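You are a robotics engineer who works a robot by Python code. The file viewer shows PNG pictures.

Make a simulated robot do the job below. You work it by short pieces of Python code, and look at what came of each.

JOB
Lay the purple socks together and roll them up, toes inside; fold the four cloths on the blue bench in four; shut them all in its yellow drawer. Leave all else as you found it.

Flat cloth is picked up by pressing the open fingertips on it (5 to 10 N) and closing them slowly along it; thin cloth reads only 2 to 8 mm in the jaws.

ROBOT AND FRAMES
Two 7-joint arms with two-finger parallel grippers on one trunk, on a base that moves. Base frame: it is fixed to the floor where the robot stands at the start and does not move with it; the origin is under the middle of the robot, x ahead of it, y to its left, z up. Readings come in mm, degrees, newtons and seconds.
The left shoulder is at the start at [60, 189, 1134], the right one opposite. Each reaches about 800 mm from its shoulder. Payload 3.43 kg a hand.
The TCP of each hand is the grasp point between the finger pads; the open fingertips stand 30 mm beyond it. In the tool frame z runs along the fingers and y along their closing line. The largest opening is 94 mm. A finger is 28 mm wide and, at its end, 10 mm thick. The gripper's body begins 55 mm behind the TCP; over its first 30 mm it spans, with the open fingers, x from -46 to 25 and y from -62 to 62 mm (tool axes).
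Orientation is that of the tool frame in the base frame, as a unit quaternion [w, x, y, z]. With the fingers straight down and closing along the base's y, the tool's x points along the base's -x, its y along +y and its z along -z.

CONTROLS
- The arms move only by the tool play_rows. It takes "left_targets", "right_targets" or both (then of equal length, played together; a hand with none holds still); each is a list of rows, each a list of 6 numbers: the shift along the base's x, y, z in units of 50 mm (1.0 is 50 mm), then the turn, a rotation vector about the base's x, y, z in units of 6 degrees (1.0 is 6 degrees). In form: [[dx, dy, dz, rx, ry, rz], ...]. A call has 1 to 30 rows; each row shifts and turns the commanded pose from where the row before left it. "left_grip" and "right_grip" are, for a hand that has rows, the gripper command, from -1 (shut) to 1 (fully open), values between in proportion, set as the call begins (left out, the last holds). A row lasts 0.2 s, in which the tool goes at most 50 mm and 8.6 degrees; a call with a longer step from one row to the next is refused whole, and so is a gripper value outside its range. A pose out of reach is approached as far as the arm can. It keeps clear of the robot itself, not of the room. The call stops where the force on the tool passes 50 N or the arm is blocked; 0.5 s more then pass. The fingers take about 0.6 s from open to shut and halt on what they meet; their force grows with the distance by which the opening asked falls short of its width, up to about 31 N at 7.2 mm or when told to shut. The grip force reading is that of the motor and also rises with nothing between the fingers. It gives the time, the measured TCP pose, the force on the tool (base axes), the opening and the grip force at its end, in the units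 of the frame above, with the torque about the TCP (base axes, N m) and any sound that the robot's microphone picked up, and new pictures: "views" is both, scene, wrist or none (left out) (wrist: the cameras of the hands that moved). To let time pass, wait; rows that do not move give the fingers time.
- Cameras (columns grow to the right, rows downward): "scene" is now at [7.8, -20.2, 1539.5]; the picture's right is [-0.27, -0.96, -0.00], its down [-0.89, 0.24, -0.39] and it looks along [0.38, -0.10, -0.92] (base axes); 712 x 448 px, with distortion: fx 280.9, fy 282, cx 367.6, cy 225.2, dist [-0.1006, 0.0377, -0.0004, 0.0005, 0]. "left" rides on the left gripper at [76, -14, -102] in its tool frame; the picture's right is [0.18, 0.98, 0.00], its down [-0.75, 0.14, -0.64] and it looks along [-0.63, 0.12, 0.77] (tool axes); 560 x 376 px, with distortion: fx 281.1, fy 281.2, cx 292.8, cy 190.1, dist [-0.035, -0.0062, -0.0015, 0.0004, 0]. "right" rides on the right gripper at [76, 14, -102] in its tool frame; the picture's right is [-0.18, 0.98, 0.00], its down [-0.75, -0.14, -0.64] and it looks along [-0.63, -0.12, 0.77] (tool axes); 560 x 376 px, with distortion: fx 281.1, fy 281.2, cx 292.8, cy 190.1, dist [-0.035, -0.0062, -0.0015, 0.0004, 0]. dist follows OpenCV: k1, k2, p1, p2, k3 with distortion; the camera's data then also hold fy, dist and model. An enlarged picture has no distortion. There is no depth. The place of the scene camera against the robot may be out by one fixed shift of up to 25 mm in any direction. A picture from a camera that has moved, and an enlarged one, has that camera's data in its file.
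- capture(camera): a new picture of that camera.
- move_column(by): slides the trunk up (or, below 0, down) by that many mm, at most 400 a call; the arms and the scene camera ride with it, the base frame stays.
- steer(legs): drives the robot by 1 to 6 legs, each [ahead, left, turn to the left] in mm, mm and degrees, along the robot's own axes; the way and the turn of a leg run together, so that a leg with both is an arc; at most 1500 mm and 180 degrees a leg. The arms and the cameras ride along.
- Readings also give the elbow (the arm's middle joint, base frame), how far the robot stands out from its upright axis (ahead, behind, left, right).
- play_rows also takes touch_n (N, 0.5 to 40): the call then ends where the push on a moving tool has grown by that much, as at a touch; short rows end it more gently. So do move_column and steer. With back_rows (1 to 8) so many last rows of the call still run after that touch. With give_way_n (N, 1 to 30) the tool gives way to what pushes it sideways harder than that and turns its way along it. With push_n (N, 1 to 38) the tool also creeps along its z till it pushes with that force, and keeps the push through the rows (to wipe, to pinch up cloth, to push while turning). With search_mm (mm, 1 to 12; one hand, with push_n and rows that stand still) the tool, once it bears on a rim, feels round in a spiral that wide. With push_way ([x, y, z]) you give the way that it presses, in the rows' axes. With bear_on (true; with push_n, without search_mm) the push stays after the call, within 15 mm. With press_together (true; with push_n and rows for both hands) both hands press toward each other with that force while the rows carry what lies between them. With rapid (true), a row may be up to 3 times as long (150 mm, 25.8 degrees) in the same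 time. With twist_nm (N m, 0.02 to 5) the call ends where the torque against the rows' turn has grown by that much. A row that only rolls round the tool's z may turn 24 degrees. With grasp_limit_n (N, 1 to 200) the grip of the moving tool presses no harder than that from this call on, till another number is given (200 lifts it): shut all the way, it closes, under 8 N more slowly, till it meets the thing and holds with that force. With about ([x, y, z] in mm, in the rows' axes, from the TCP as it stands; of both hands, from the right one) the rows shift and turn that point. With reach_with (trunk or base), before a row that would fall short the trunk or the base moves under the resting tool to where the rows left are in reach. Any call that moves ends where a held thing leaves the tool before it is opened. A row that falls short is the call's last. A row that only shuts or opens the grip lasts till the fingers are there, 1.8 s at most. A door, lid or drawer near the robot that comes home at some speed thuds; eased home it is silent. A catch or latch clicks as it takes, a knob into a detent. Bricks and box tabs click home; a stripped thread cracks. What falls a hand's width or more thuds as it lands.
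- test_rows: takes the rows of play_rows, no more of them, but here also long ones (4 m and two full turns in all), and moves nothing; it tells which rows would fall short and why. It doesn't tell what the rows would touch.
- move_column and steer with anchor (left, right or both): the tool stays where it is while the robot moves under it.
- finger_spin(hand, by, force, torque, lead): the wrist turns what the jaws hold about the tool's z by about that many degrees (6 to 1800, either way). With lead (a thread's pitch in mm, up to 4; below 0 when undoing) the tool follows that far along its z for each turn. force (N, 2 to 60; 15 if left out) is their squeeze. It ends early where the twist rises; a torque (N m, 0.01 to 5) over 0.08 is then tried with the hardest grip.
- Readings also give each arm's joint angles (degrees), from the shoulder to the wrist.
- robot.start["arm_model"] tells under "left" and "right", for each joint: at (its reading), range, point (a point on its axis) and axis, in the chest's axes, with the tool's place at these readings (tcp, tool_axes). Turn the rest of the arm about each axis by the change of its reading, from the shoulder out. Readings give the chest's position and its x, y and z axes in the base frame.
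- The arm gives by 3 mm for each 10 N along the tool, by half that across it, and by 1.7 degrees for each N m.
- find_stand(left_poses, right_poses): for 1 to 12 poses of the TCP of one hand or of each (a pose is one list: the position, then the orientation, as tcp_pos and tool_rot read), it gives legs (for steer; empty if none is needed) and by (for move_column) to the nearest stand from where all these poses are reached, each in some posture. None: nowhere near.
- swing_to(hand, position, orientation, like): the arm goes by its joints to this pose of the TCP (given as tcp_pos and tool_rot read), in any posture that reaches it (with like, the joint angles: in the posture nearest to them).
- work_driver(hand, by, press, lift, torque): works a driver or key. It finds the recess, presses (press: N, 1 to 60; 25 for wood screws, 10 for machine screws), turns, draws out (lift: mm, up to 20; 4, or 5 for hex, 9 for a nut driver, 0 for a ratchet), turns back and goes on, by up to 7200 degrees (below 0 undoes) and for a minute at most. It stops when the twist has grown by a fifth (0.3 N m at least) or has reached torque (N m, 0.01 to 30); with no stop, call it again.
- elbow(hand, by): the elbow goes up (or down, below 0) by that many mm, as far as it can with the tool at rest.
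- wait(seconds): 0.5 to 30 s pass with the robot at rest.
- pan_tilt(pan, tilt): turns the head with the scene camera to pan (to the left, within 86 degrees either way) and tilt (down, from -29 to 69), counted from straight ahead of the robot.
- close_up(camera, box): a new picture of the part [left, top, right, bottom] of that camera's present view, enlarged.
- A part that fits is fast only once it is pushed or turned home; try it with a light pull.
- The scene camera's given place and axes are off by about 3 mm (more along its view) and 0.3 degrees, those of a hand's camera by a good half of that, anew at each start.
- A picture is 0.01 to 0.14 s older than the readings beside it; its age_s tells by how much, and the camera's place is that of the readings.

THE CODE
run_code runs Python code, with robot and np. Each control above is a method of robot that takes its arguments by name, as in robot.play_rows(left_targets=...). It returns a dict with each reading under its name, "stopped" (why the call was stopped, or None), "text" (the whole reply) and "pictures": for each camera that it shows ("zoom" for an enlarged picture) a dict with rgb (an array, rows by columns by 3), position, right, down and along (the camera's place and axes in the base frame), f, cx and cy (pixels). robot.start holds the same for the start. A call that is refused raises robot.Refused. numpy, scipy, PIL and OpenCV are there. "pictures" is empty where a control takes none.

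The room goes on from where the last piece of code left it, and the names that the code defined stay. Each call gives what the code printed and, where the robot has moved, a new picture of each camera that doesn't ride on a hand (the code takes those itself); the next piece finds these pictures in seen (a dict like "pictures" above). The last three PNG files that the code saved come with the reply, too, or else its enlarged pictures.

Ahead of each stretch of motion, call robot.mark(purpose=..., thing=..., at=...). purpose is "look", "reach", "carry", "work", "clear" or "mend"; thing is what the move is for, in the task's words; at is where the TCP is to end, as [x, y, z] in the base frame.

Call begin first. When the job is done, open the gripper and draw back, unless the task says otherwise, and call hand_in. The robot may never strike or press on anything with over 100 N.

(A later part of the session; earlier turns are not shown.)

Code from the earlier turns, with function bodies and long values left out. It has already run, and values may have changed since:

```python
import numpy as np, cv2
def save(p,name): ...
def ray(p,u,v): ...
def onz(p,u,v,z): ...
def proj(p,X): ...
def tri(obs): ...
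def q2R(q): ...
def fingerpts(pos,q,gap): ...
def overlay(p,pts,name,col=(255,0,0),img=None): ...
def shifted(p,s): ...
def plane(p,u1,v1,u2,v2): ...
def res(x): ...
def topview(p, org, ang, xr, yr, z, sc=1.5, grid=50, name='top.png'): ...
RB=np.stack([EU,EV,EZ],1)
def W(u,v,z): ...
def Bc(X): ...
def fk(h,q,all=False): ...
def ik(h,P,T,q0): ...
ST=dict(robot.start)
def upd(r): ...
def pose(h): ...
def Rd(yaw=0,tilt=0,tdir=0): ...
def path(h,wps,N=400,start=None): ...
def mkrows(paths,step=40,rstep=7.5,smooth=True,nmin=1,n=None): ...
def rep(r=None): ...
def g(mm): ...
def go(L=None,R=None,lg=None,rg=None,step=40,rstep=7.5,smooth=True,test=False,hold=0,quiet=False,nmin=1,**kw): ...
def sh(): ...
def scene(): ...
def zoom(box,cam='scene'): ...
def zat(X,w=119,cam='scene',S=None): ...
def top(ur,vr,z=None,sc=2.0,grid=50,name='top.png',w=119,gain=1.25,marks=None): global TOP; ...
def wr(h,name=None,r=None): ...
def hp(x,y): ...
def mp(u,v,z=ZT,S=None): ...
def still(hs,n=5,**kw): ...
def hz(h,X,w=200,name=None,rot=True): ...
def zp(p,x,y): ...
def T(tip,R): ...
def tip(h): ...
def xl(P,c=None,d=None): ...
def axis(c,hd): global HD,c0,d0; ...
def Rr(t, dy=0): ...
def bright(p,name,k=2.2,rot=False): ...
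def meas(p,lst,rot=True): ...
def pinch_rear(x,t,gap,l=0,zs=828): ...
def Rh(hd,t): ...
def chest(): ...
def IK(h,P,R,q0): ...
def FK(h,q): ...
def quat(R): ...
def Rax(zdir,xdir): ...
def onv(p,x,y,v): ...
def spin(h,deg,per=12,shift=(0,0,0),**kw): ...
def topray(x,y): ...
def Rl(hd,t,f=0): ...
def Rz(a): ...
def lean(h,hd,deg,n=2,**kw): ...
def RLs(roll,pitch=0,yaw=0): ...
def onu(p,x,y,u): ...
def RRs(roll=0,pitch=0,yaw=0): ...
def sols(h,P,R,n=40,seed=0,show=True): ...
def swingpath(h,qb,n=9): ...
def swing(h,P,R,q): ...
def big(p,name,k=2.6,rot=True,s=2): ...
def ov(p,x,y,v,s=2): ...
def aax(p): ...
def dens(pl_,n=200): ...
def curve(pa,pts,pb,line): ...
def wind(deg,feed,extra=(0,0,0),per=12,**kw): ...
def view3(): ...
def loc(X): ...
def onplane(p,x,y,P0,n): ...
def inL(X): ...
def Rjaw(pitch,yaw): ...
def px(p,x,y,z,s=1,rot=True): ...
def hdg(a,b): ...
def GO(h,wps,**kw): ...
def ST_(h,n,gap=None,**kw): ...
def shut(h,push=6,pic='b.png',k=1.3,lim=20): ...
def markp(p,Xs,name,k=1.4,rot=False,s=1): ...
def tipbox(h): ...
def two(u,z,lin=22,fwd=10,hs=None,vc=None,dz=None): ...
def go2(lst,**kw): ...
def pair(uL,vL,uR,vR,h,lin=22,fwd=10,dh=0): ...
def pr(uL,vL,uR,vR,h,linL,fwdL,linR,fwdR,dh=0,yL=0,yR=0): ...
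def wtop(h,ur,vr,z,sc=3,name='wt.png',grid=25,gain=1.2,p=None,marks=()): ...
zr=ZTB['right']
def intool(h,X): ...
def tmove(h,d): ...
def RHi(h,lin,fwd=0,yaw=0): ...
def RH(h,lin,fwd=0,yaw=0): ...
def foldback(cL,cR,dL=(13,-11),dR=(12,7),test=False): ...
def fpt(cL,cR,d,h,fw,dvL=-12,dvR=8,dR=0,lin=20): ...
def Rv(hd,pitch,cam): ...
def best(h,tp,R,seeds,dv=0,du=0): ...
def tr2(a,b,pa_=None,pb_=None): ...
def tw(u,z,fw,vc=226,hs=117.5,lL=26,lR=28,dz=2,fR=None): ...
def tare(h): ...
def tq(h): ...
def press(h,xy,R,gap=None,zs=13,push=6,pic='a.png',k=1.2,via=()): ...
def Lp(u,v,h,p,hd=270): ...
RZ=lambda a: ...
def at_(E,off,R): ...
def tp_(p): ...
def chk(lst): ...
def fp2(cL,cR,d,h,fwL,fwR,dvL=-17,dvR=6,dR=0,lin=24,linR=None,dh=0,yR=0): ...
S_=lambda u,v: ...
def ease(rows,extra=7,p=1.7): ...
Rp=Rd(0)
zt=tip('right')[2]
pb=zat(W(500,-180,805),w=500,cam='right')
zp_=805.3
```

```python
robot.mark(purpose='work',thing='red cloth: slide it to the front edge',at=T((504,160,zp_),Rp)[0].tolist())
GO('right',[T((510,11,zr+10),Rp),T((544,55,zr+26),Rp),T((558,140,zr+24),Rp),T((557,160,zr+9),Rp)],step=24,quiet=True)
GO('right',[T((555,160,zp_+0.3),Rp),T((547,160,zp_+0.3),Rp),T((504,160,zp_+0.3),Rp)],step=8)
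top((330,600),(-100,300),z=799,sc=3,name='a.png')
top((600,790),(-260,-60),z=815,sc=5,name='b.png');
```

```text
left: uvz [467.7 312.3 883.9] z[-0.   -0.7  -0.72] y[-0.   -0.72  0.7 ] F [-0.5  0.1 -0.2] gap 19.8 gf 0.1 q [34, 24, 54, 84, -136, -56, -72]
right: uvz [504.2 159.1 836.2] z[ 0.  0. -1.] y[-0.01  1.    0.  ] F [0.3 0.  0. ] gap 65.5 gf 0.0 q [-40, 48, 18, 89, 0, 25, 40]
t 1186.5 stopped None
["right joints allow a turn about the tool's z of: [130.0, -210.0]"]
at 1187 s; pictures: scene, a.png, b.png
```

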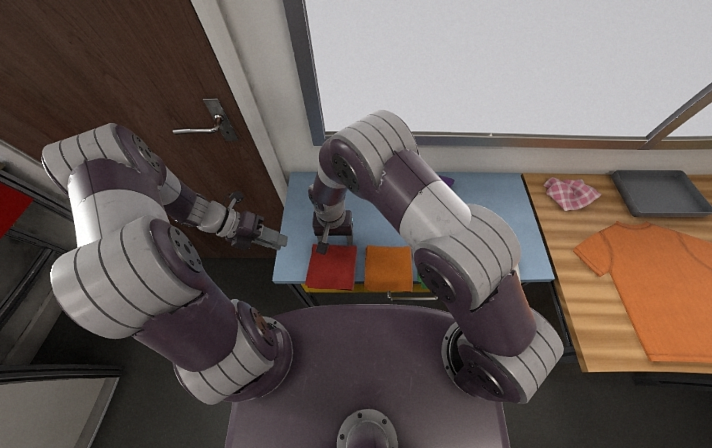

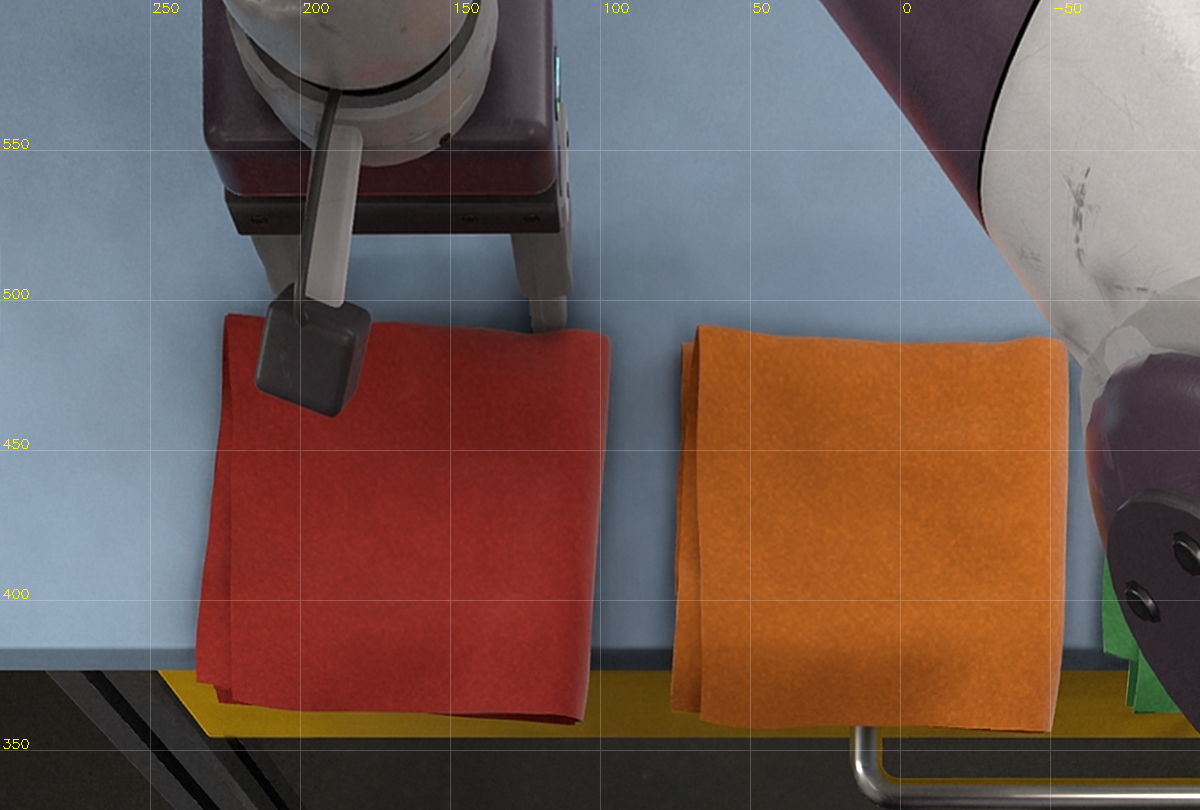

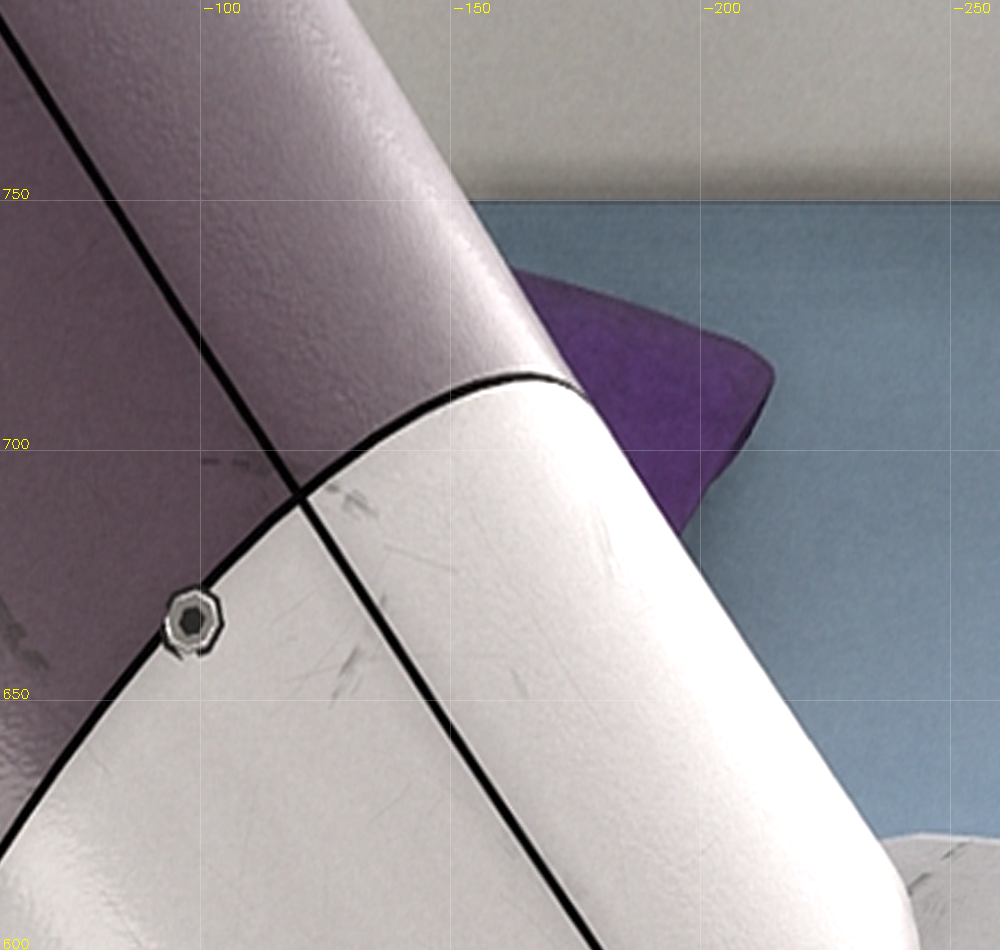

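```python
Rs_=Rd(65,7,335)
Rw=[T((516,157,zr+10),Rp),T((560,100,zr+50),Rd(12,1,335)),T((650,-70,zr+75),Rd(52,5,335)),T((690,-133,zr+62),Rs_)]
t=go(R=Rw,test=True)['text']
if 'every row' in t:
    robot.mark(purpose='reach',thing='purple socks',at=T((698,-135,zr+6),Rs_)[0].tolist())
    r=go(R=Rw,rg=88,step=32)
    pb=robot.capture(camera='right')['pictures']['right'];big(pb,'b.png',1.3,True,2)
    wtop('right',(600,790),(-250,-60),zr+14,sc=5,name='a.png',p=pb)
    pl=zat(W(690,-150,810),w=110,cam='left');big(pl,'c.png',1.5,True,2)
```

```text
10 every row is in reach
left: uvz [467.5 312.1 884. ] z[-0.   -0.7  -0.72] y[-0.   -0.72  0.7 ] F [-0.4  0.2 -0.2] gap 19.8 gf 0.1 q [34, 24, 54, 84, -136, -56, -72]
right: uvz [ 685.8 -132.   895.4] z[ 0.11 -0.05 -0.99] y[-0.9   0.42 -0.12] F [ 0.3  0.4 -0.1] gap 87.6 gf 0.1 q [0, 50, 11, 78, -5, 35, -62]
t 1189.8 stopped None
["right joints allow a turn about the tool's z of: [230.0, -110.0]"]
at 1190 s; pictures: scene, b.png, a.png, c.png
```

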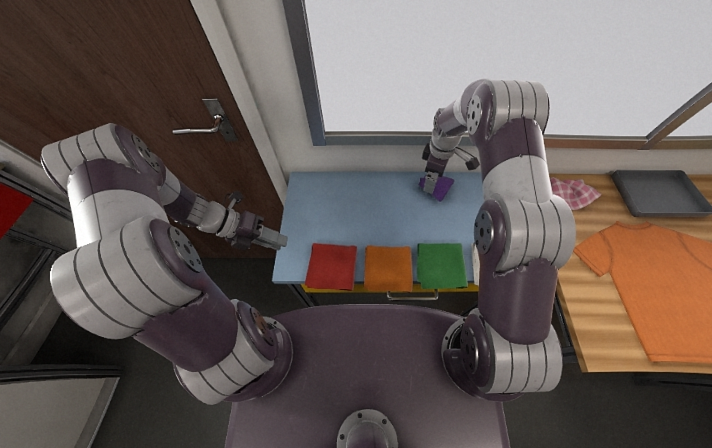

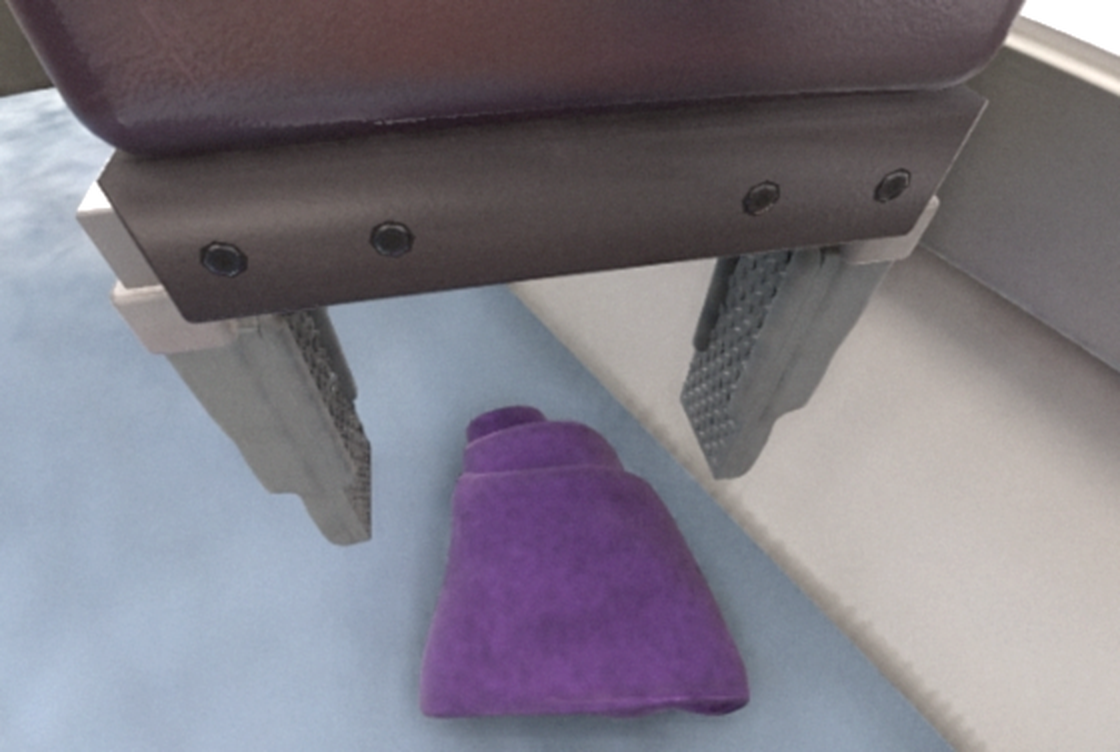

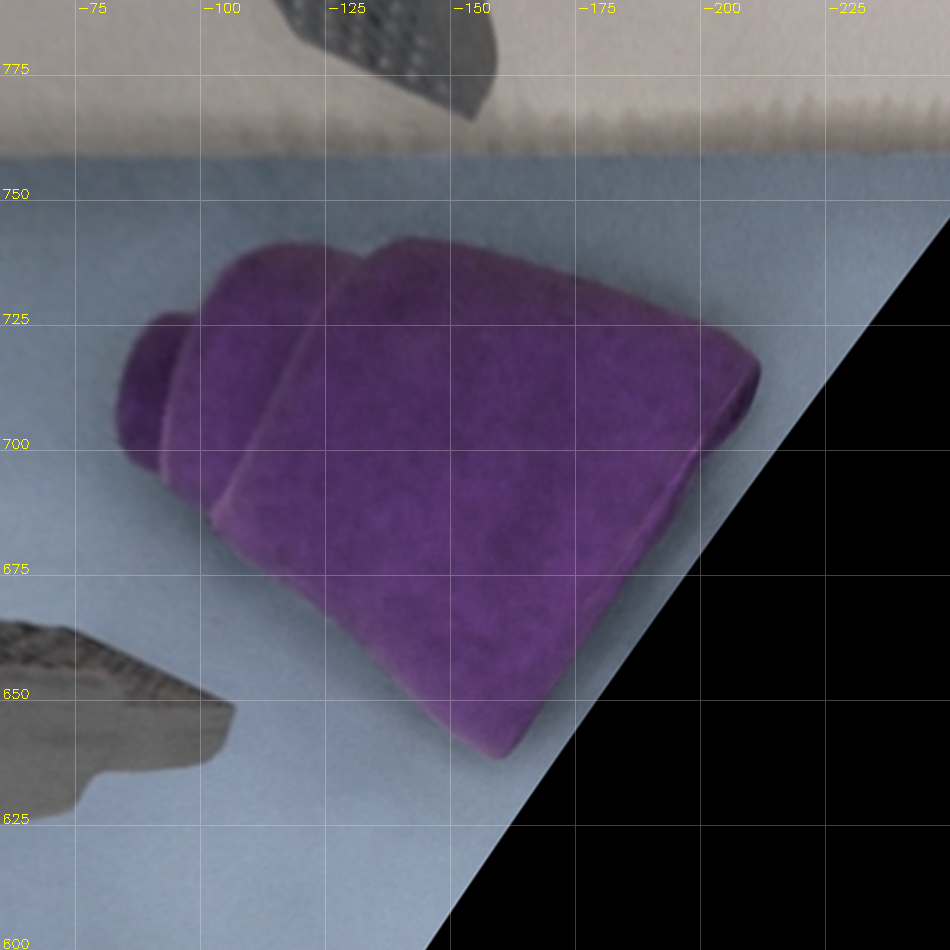

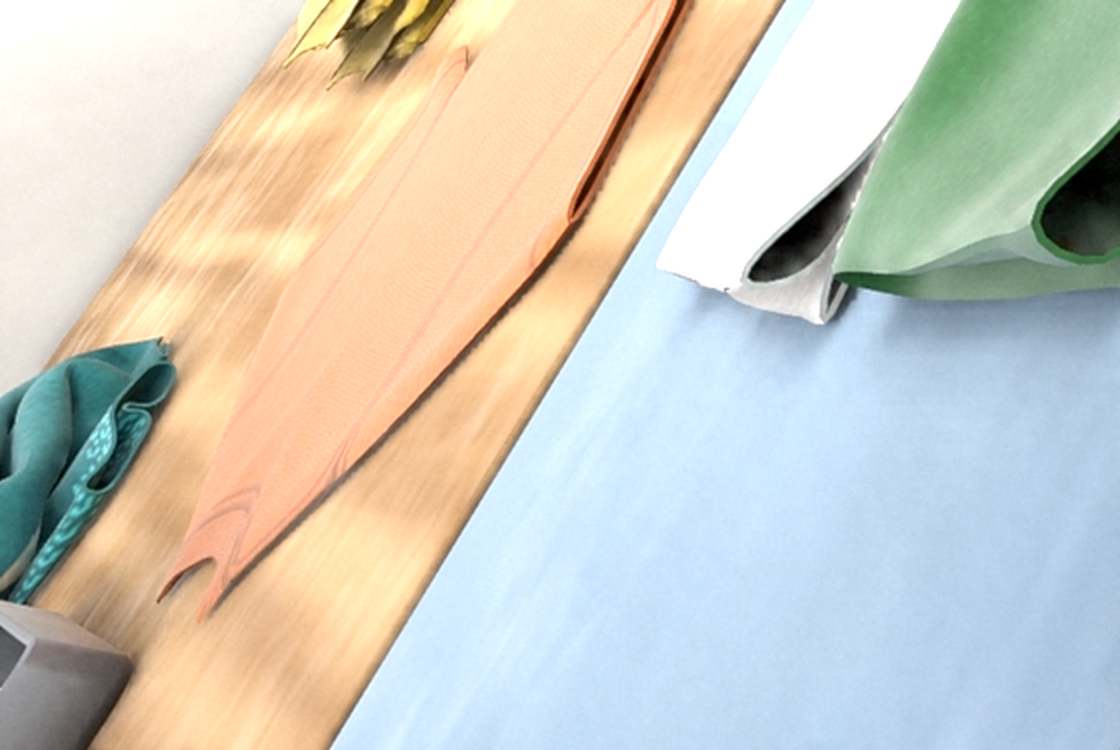

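```python
pa=zat(W(770,100,930),w=119);big(pa,'a.png',1.3,False,2)
def uz(p,x,y,rot):
    o,d=ray(p,*(zp(p,x/2,y/2) if rot else (x/2,y/2)));o=Bc(o);d=Bc(d);return o[[0,2]],d[[0,2]]/np.linalg.norm(d[[0,2]])
for p_ in[(920,243),(1115,370),(1060,55),(510,285),(955,748)]:
    o,d=uz(pb,*p_,True);print(p_,o.round(0),[(u,round(o[1]+d[1]*(u-o[0])/d[0])) for u in(750,760,770,780,790)])
S=scene()
for z in(930,950,970,990,1010): print(z,[(u,int(proj(pa,W(u,100,z))[0][1]*2)) for u in(750,760,770,780,790)])
```

```text
(920, 243) [629. 995.] [(750, 939), (760, 935), (770, 930), (780, 926), (790, 921)]
(1115, 370) [629. 995.] [(750, 939), (760, 935), (770, 930), (780, 925), (790, 921)]
(1060, 55) [629. 995.] [(750, 976), (760, 974), (770, 973), (780, 971), (790, 970)]
(510, 285) [629. 995.] [(750, 832), (760, 818), (770, 805), (780, 791), (790, 778)]
(955, 748) [629. 995.] [(750, 831), (760, 818), (770, 804), (780, 791), (790, 777)]
930 [(750, 517), (760, 488), (770, 460), (780, 432), (790, 404)]
950 [(750, 457), (760, 428), (770, 399), (780, 371), (790, 343)]
970 [(750, 393), (760, 364), (770, 335), (780, 307), (790, 279)]
990 [(750, 327), (760, 298), (770, 269), (780, 240), (790, 212)]
1010 [(750, 258), (760, 228), (770, 199), (780, 170), (790, 142)]
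at 1190 s; pictures: a.png
```

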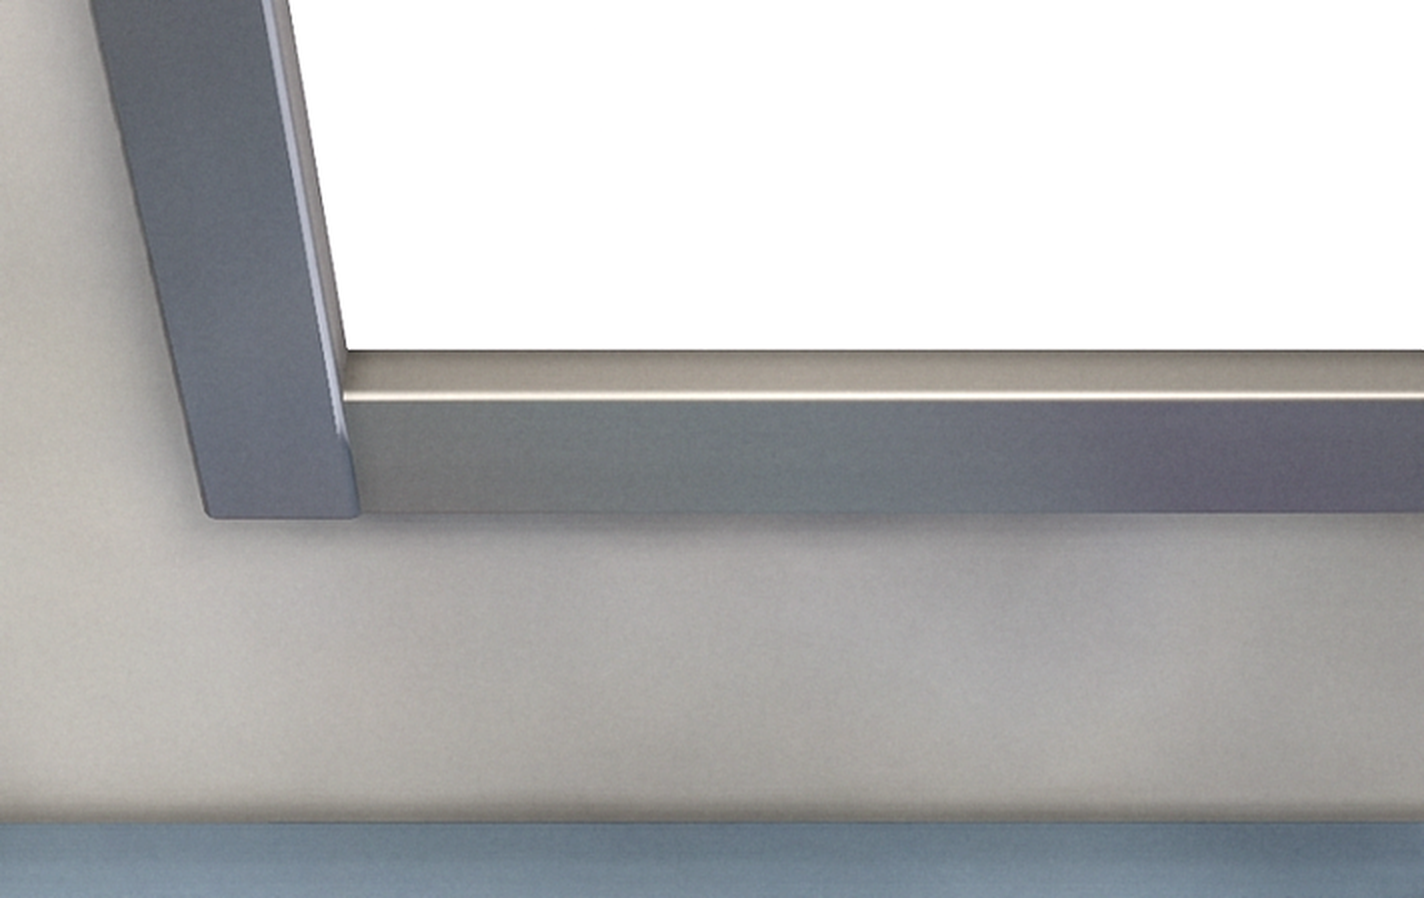

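```python
import itertools
def box(xs,ys,zs): return np.array([[x,y,z] for x in xs for y in ys for z in np.linspace(zs[0],zs[1],8)],float)
def handpts(gap):
    return np.r_[box((-14,14),(-gap/2-10,gap/2+10),(10,30)),box((-14,14),(-gap/2-19,gap/2+19),(-70,10)),box((-25,25),(-50,50),(-125,-55)),box((-46,-25),(-22,22),(-125,-58)),
      np.array([[42*np.cos(a),42*np.sin(a),z] for a in np.linspace(0,6.28,16) for z in(-125,-150,-190)]),box((58,98),(-6,34),(-125,-85))]
def hp(P,R,gap): return (R.apply(handpts(gap))+P)@RB
def wallclear(P,R,gap):
    Q=hp(P,R,gap);m=Q[:,2]>932
    return round(min(749-Q[m,0].max() if m.any() else 999,768-Q[:,0].max()),1),round(Q[:,2].min()-805.5,1)
print('now',wallclear(*pose('right'),88))
def R2(ta,tc,yaw=65):
    d=ta*np.array([np.cos(np.radians(yaw)),np.sin(np.radians(yaw))])+tc*np.array([np.cos(np.radians(yaw-90)),np.sin(np.radians(yaw-90))])
    return Rd(yaw,np.linalg.norm(d),np.degrees(np.arctan2(d[1],d[0])))
for ta,tc in[(15,5),(20,5),(25,4),(25,6),(30,4)]:
    R_=R2(ta,tc);print(ta,tc,[wallclear(*T((702.4-0.42*h*np.tan(np.radians(ta))*f,-136.3-.906*h*np.tan(np.radians(ta))*f,812+h),R_),90) for h,f in((0,0),(15,0),(30,0),(50,0),(30,1),(50,1))])
```

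```text
now (np.float64(4.6), np.float64(53.6))
15 5 [(np.float64(6.3), np.float64(-1.9)), (np.float64(2.3), np.float64(13.1)), (np.float64(0.1), np.float64(28.1)), (np.float64(-4.1), np.float64(48.1)), (np.float64(3.5), np.float64(28.1)), (np.float64(1.5), np.float64(48.1))]
20 5 [(np.float64(7.3), np.float64(-3.0)), (np.float64(7.3), np.float64(12.0)), (np.float64(3.5), np.float64(27.0)), (np.float64(-1.6), np.float64(47.0)), (np.float64(8.1), np.float64(27.0)), (np.float64(6.1), np.float64(47.0))]
25 4 [(np.float64(7.8), np.float64(-3.1)), (np.float64(7.8), np.float64(11.9)), (np.float64(5.2), np.float64(26.9)), (np.float64(2.5), np.float64(46.9)), (np.float64(11.1), np.float64(26.9)), (np.float64(12.3), np.float64(46.9))]
25 6 [(np.float64(8.8), np.float64(-5.0)), (np.float64(8.8), np.float64(10.0)), (np.float64(8.4), np.float64(25.0)), (np.float64(2.2), np.float64(45.0)), (np.float64(14.2), np.float64(25.0)), (np.float64(12.0), np.float64(45.0))]
30 4 [(np.float64(8.7), np.float64(-4.2)), (np.float64(8.7), np.float64(10.8)), (np.float64(8.7), np.float64(25.8)), (np.float64(5.3), np.float64(45.8)), (np.float64(16.0), np.float64(25.8)), (np.float64(17.4), np.float64(45.8))]
at 1190 s; pictures: none, as the robot has not moved
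```

```python
Rs_=R2(23,3)
G=np.array([701,-135,814.0]);zax=Bc(Rs_.as_matrix()[:,2])
Rw=[T(G-zax*48,Rs_),T(G-zax*26,Rs_)]
for w in Rw+[T(G,Rs_)]: print(wallclear(*w,92))
r=go(R=Rw,rg=92,step=14,rstep=5);tare('right')
pb=robot.capture(camera='right')['pictures']['right'];big(pb,'b.png',1.4,True,2)
tips=[Bc(T(G,Rs_)[0]+Rs_.apply([x,y,30])) for x in(-14,14) for y in(-46,46)];print(np.round(tips))
wtop('right',(600,790),(-250,-60),zr+12,sc=5,name='a.png',p=pb,marks=tips);
```

```text
(np.float64(10.6), np.float64(44.3))
(np.float64(10.8), np.float64(24.1))
(np.float64(7.4), np.float64(0.2))
left: uvz [467.9 311.7 883.9] z[-0.   -0.7  -0.72] y[-0.   -0.72  0.7 ] F [-0.4  0.2 -0.2] gap 19.8 gf 0.0 q [34, 24, 54, 84, -136, -56, -72]
right: uvz [ 690.4 -153.5  865.7] z[ 0.21  0.33 -0.92] y[-0.9   0.43 -0.05] F [-0.5  0.4 -0.1] gap 91.6 gf 0.2 q [12, 53, 16, 74, 40, 35, -110]
t 1191.7 stopped None
["right joints allow a turn about the tool's z of: [280.0, -60.0]"]
[[ 748. -143.  822.]
 [ 665. -103.  817.]
 [ 737. -167.  811.]
 [ 654. -127.  806.]]
at 1192 s; pictures: scene, b.png, a.png
```

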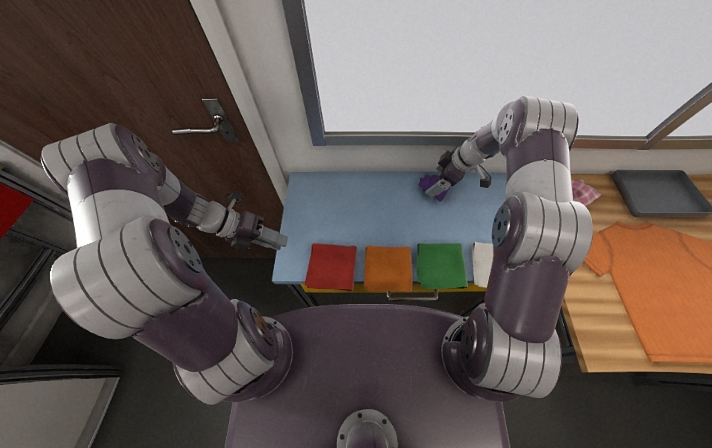

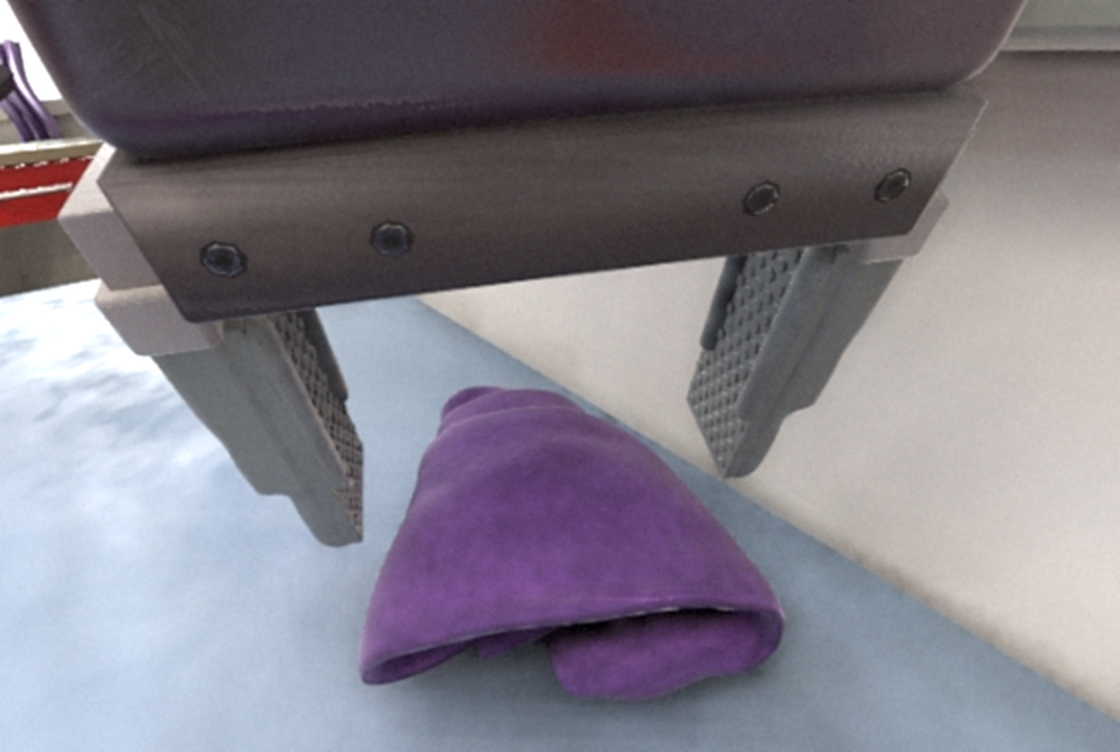

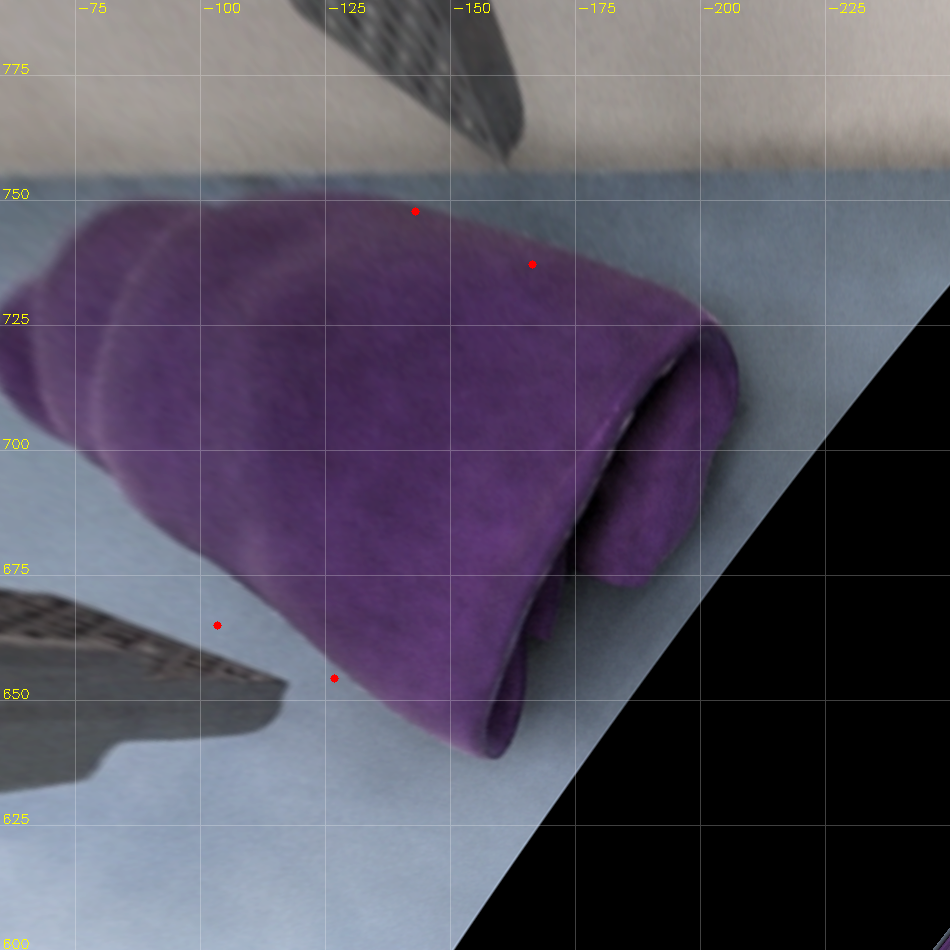

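```python
r=go(R=[T(G+[1,-0.5,0.5],Rs_)],step=5,touch_n=4);tq('right')
pb=robot.capture(camera='right')['pictures']['right'];big(pb,'b.png',1.5,True,2)
pa=zat(W(700,-140,815),w=119);big(pa,'a.png',1.4,False,2)
```

```text
left: uvz [467.8 311.7 883.9] z[-0.   -0.7  -0.72] y[-0.   -0.72  0.7 ] F [-0.2  0.6 -0.3] gap 19.8 gf 0.0 q [34, 24, 54, 84, -136, -56, -72]
right: uvz [ 695.7 -145.8  841.9] z[ 0.22  0.33 -0.92] y[-0.9   0.43 -0.05] F [-0.5  0.5  0.2] gap 91.6 gf 0.1 q [12, 57, 17, 71, 42, 34, -112]
t 1193.8 stopped None
["right joints allow a turn about the tool's z of: [280.0, -60.0]"]
right tool F [-0.2  0.1 -0.2] T [0.017 0.043 0.001] load at x nan y nan
at 1194 s; pictures: scene, b.png, a.png
```

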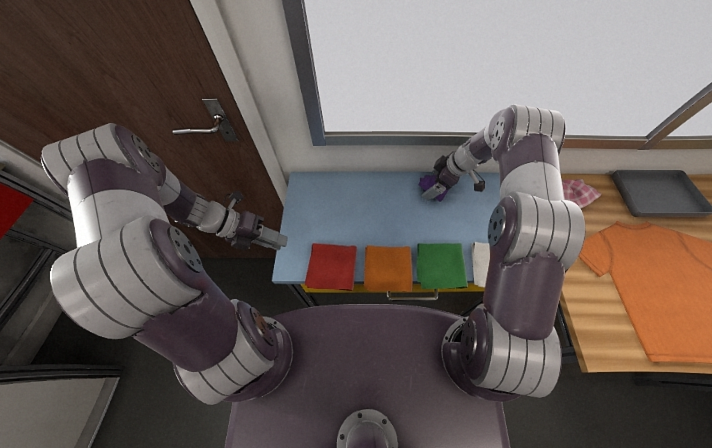

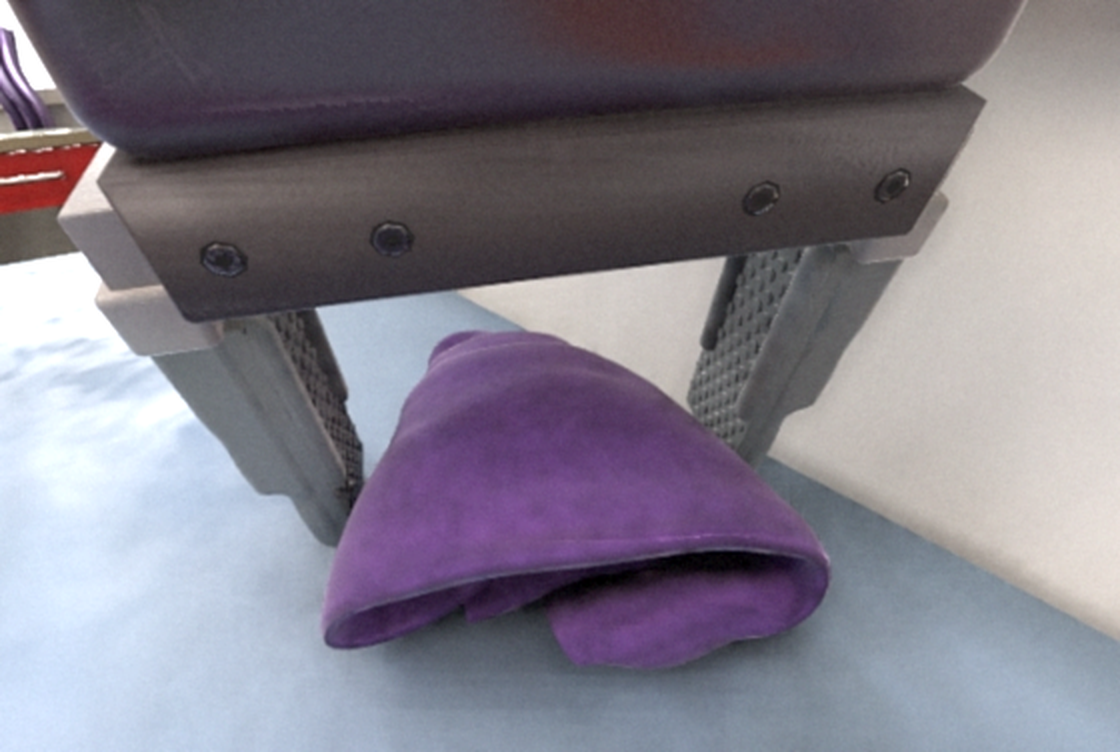

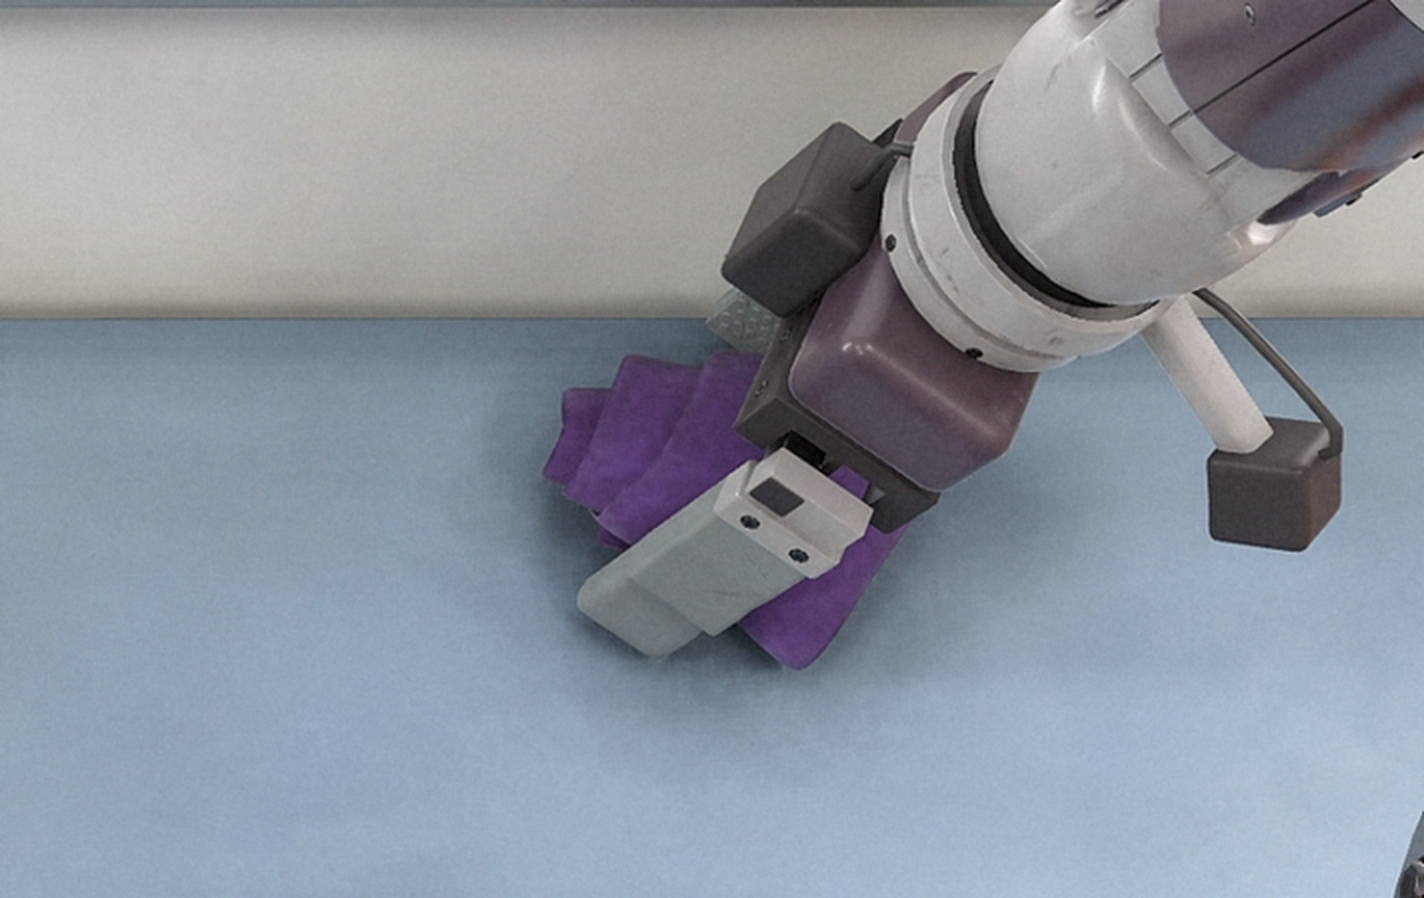

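```python
r=go(R=[T(G+[0,0,-1],Rs_)],rg=0,step=0.3,grasp_limit_n=7.5,hold=6)
pb=robot.capture(camera='right')['pictures']['right'];big(pb,'b.png',1.5,True,2)
pa=zat(W(700,-140,815),w=119);big(pa,'a.png',1.4,False,2)
```

```text
left: uvz [467.7 311.7 883.9] z[-0.   -0.7  -0.72] y[-0.   -0.72  0.7 ] F [-0.5  0.4 -0.5] gap 19.8 gf 0.1 q [34, 24, 54, 84, -136, -56, -72]
right: uvz [ 694.3 -144.1  841.8] z[ 0.21  0.33 -0.92] y[-0.9   0.43 -0.05] F [0.5 0.7 2.2] gap 27.7 gf 4.7 q [11, 56, 17, 72, 42, 33, -111]
t 1201.2 stopped None
["right joints allow a turn about the tool's z of: [280.0, -60.0]"]
at 1201 s; pictures: scene, b.png, a.png
```

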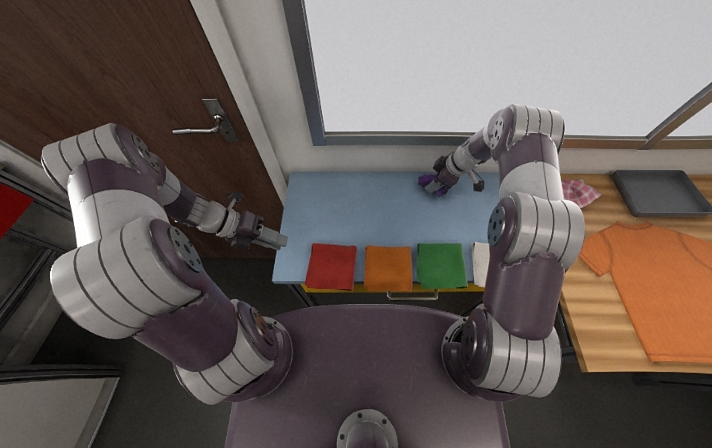

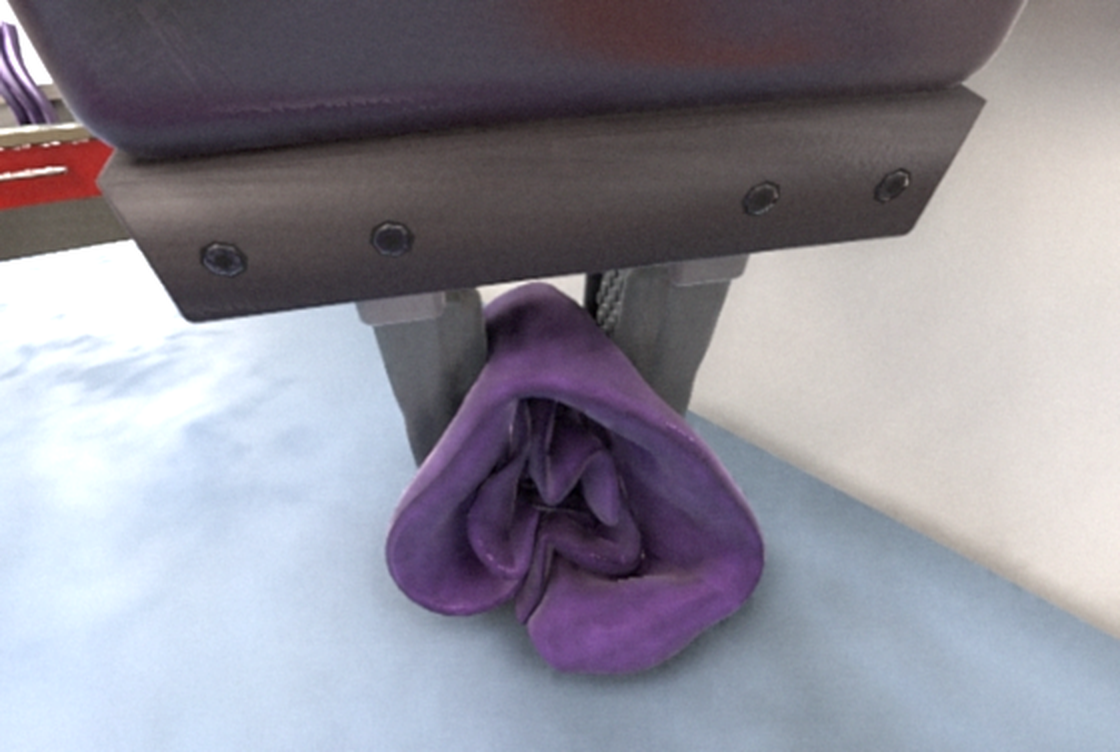

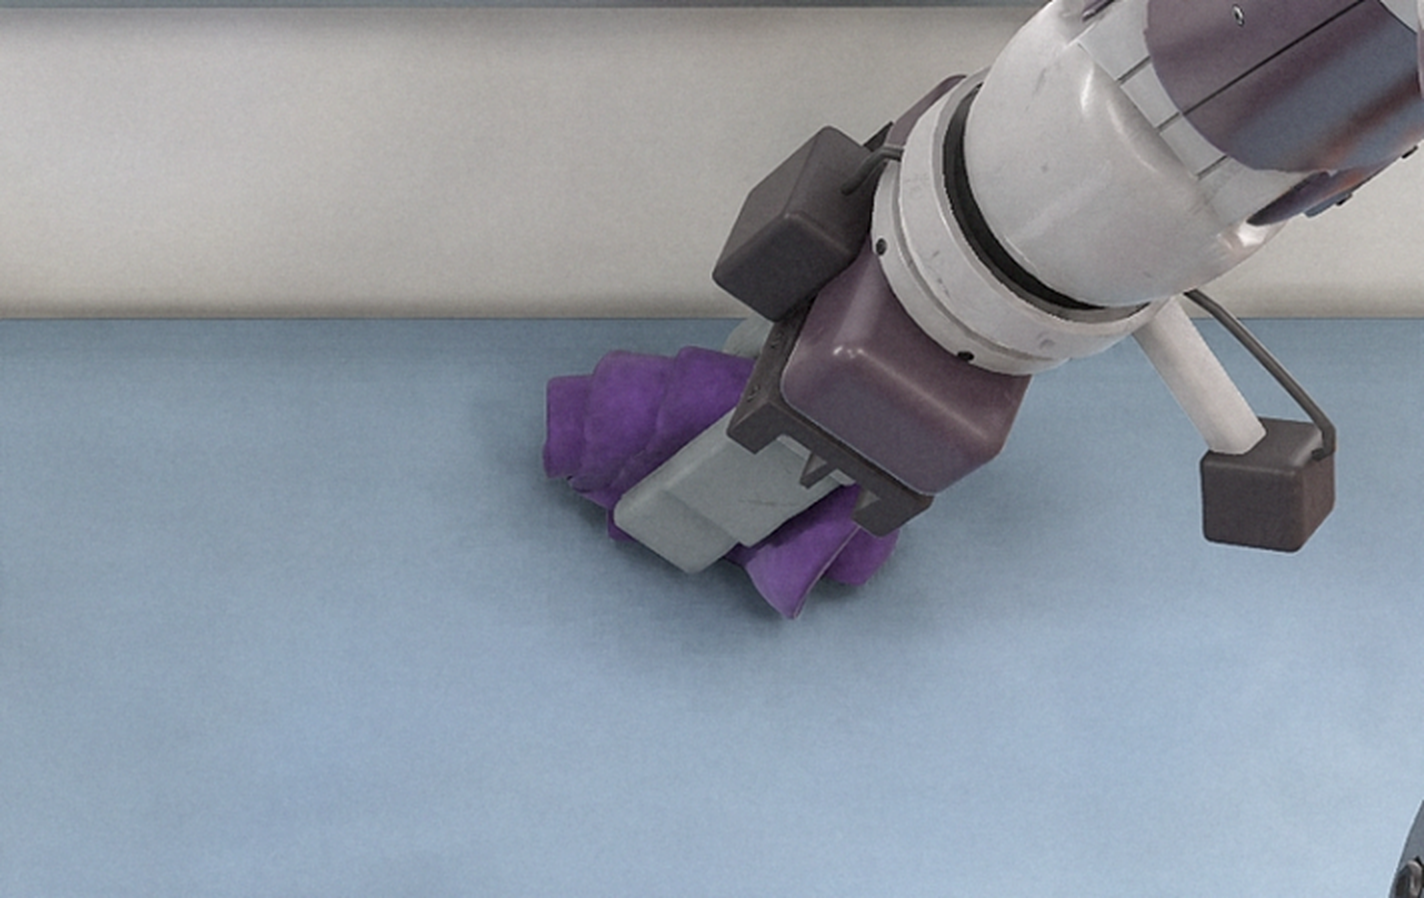

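```python
ST_('right',2,gap=0,grasp_limit_n=11,quiet=True);print(ST['right_finger_gap'],ST['right_finger_force'])
robot.mark(purpose='carry',thing='purple socks',at=T((600,-190,905),R2(23,2,75))[0].tolist())
Rw=[T((694,-140,835),Rs_),T((665,-155,880),R2(23,3,68)),T((610,-185,905),R2(23,2,75))]
for w in Rw: print(wallclear(*w,26))
r=go(R=Rw,step=16,hold=1)
pb=robot.capture(camera='right')['pictures']['right'];big(pb,'b.png',1.5,True,2)
pa=zat(W(610,-185,885),w=119);big(pa,'a.png',1.4,False,2)
pl=zat(W(610,-185,885),w=110,cam='left');big(pl,'c.png',1.2,True,2)
```

```text
24.9 8.1
(np.float64(20.5), np.float64(22.9))
(np.float64(46.0), np.float64(67.9))
(np.float64(96.4), np.float64(93.2))
left: uvz [468.  311.6 883.9] z[-0.   -0.7  -0.72] y[-0.   -0.72  0.7 ] F [-0.3  0.2 -0.3] gap 19.8 gf 0.1 q [34, 24, 54, 84, -136, -56, -72]
right: uvz [ 605.4 -196.7  931.9] z[ 0.14  0.37 -0.92] y[-0.96  0.27 -0.04] F [-0.3  0.5 -0.1] gap 23.0 gf 8.9 q [21, 35, 21, 89, 36, 42, -125]
t 1204.9 stopped None
["right joints allow a turn about the tool's z of: [300.0, -50.0]"]
at 1205 s; pictures: scene, b.png, a.png, c.png
```

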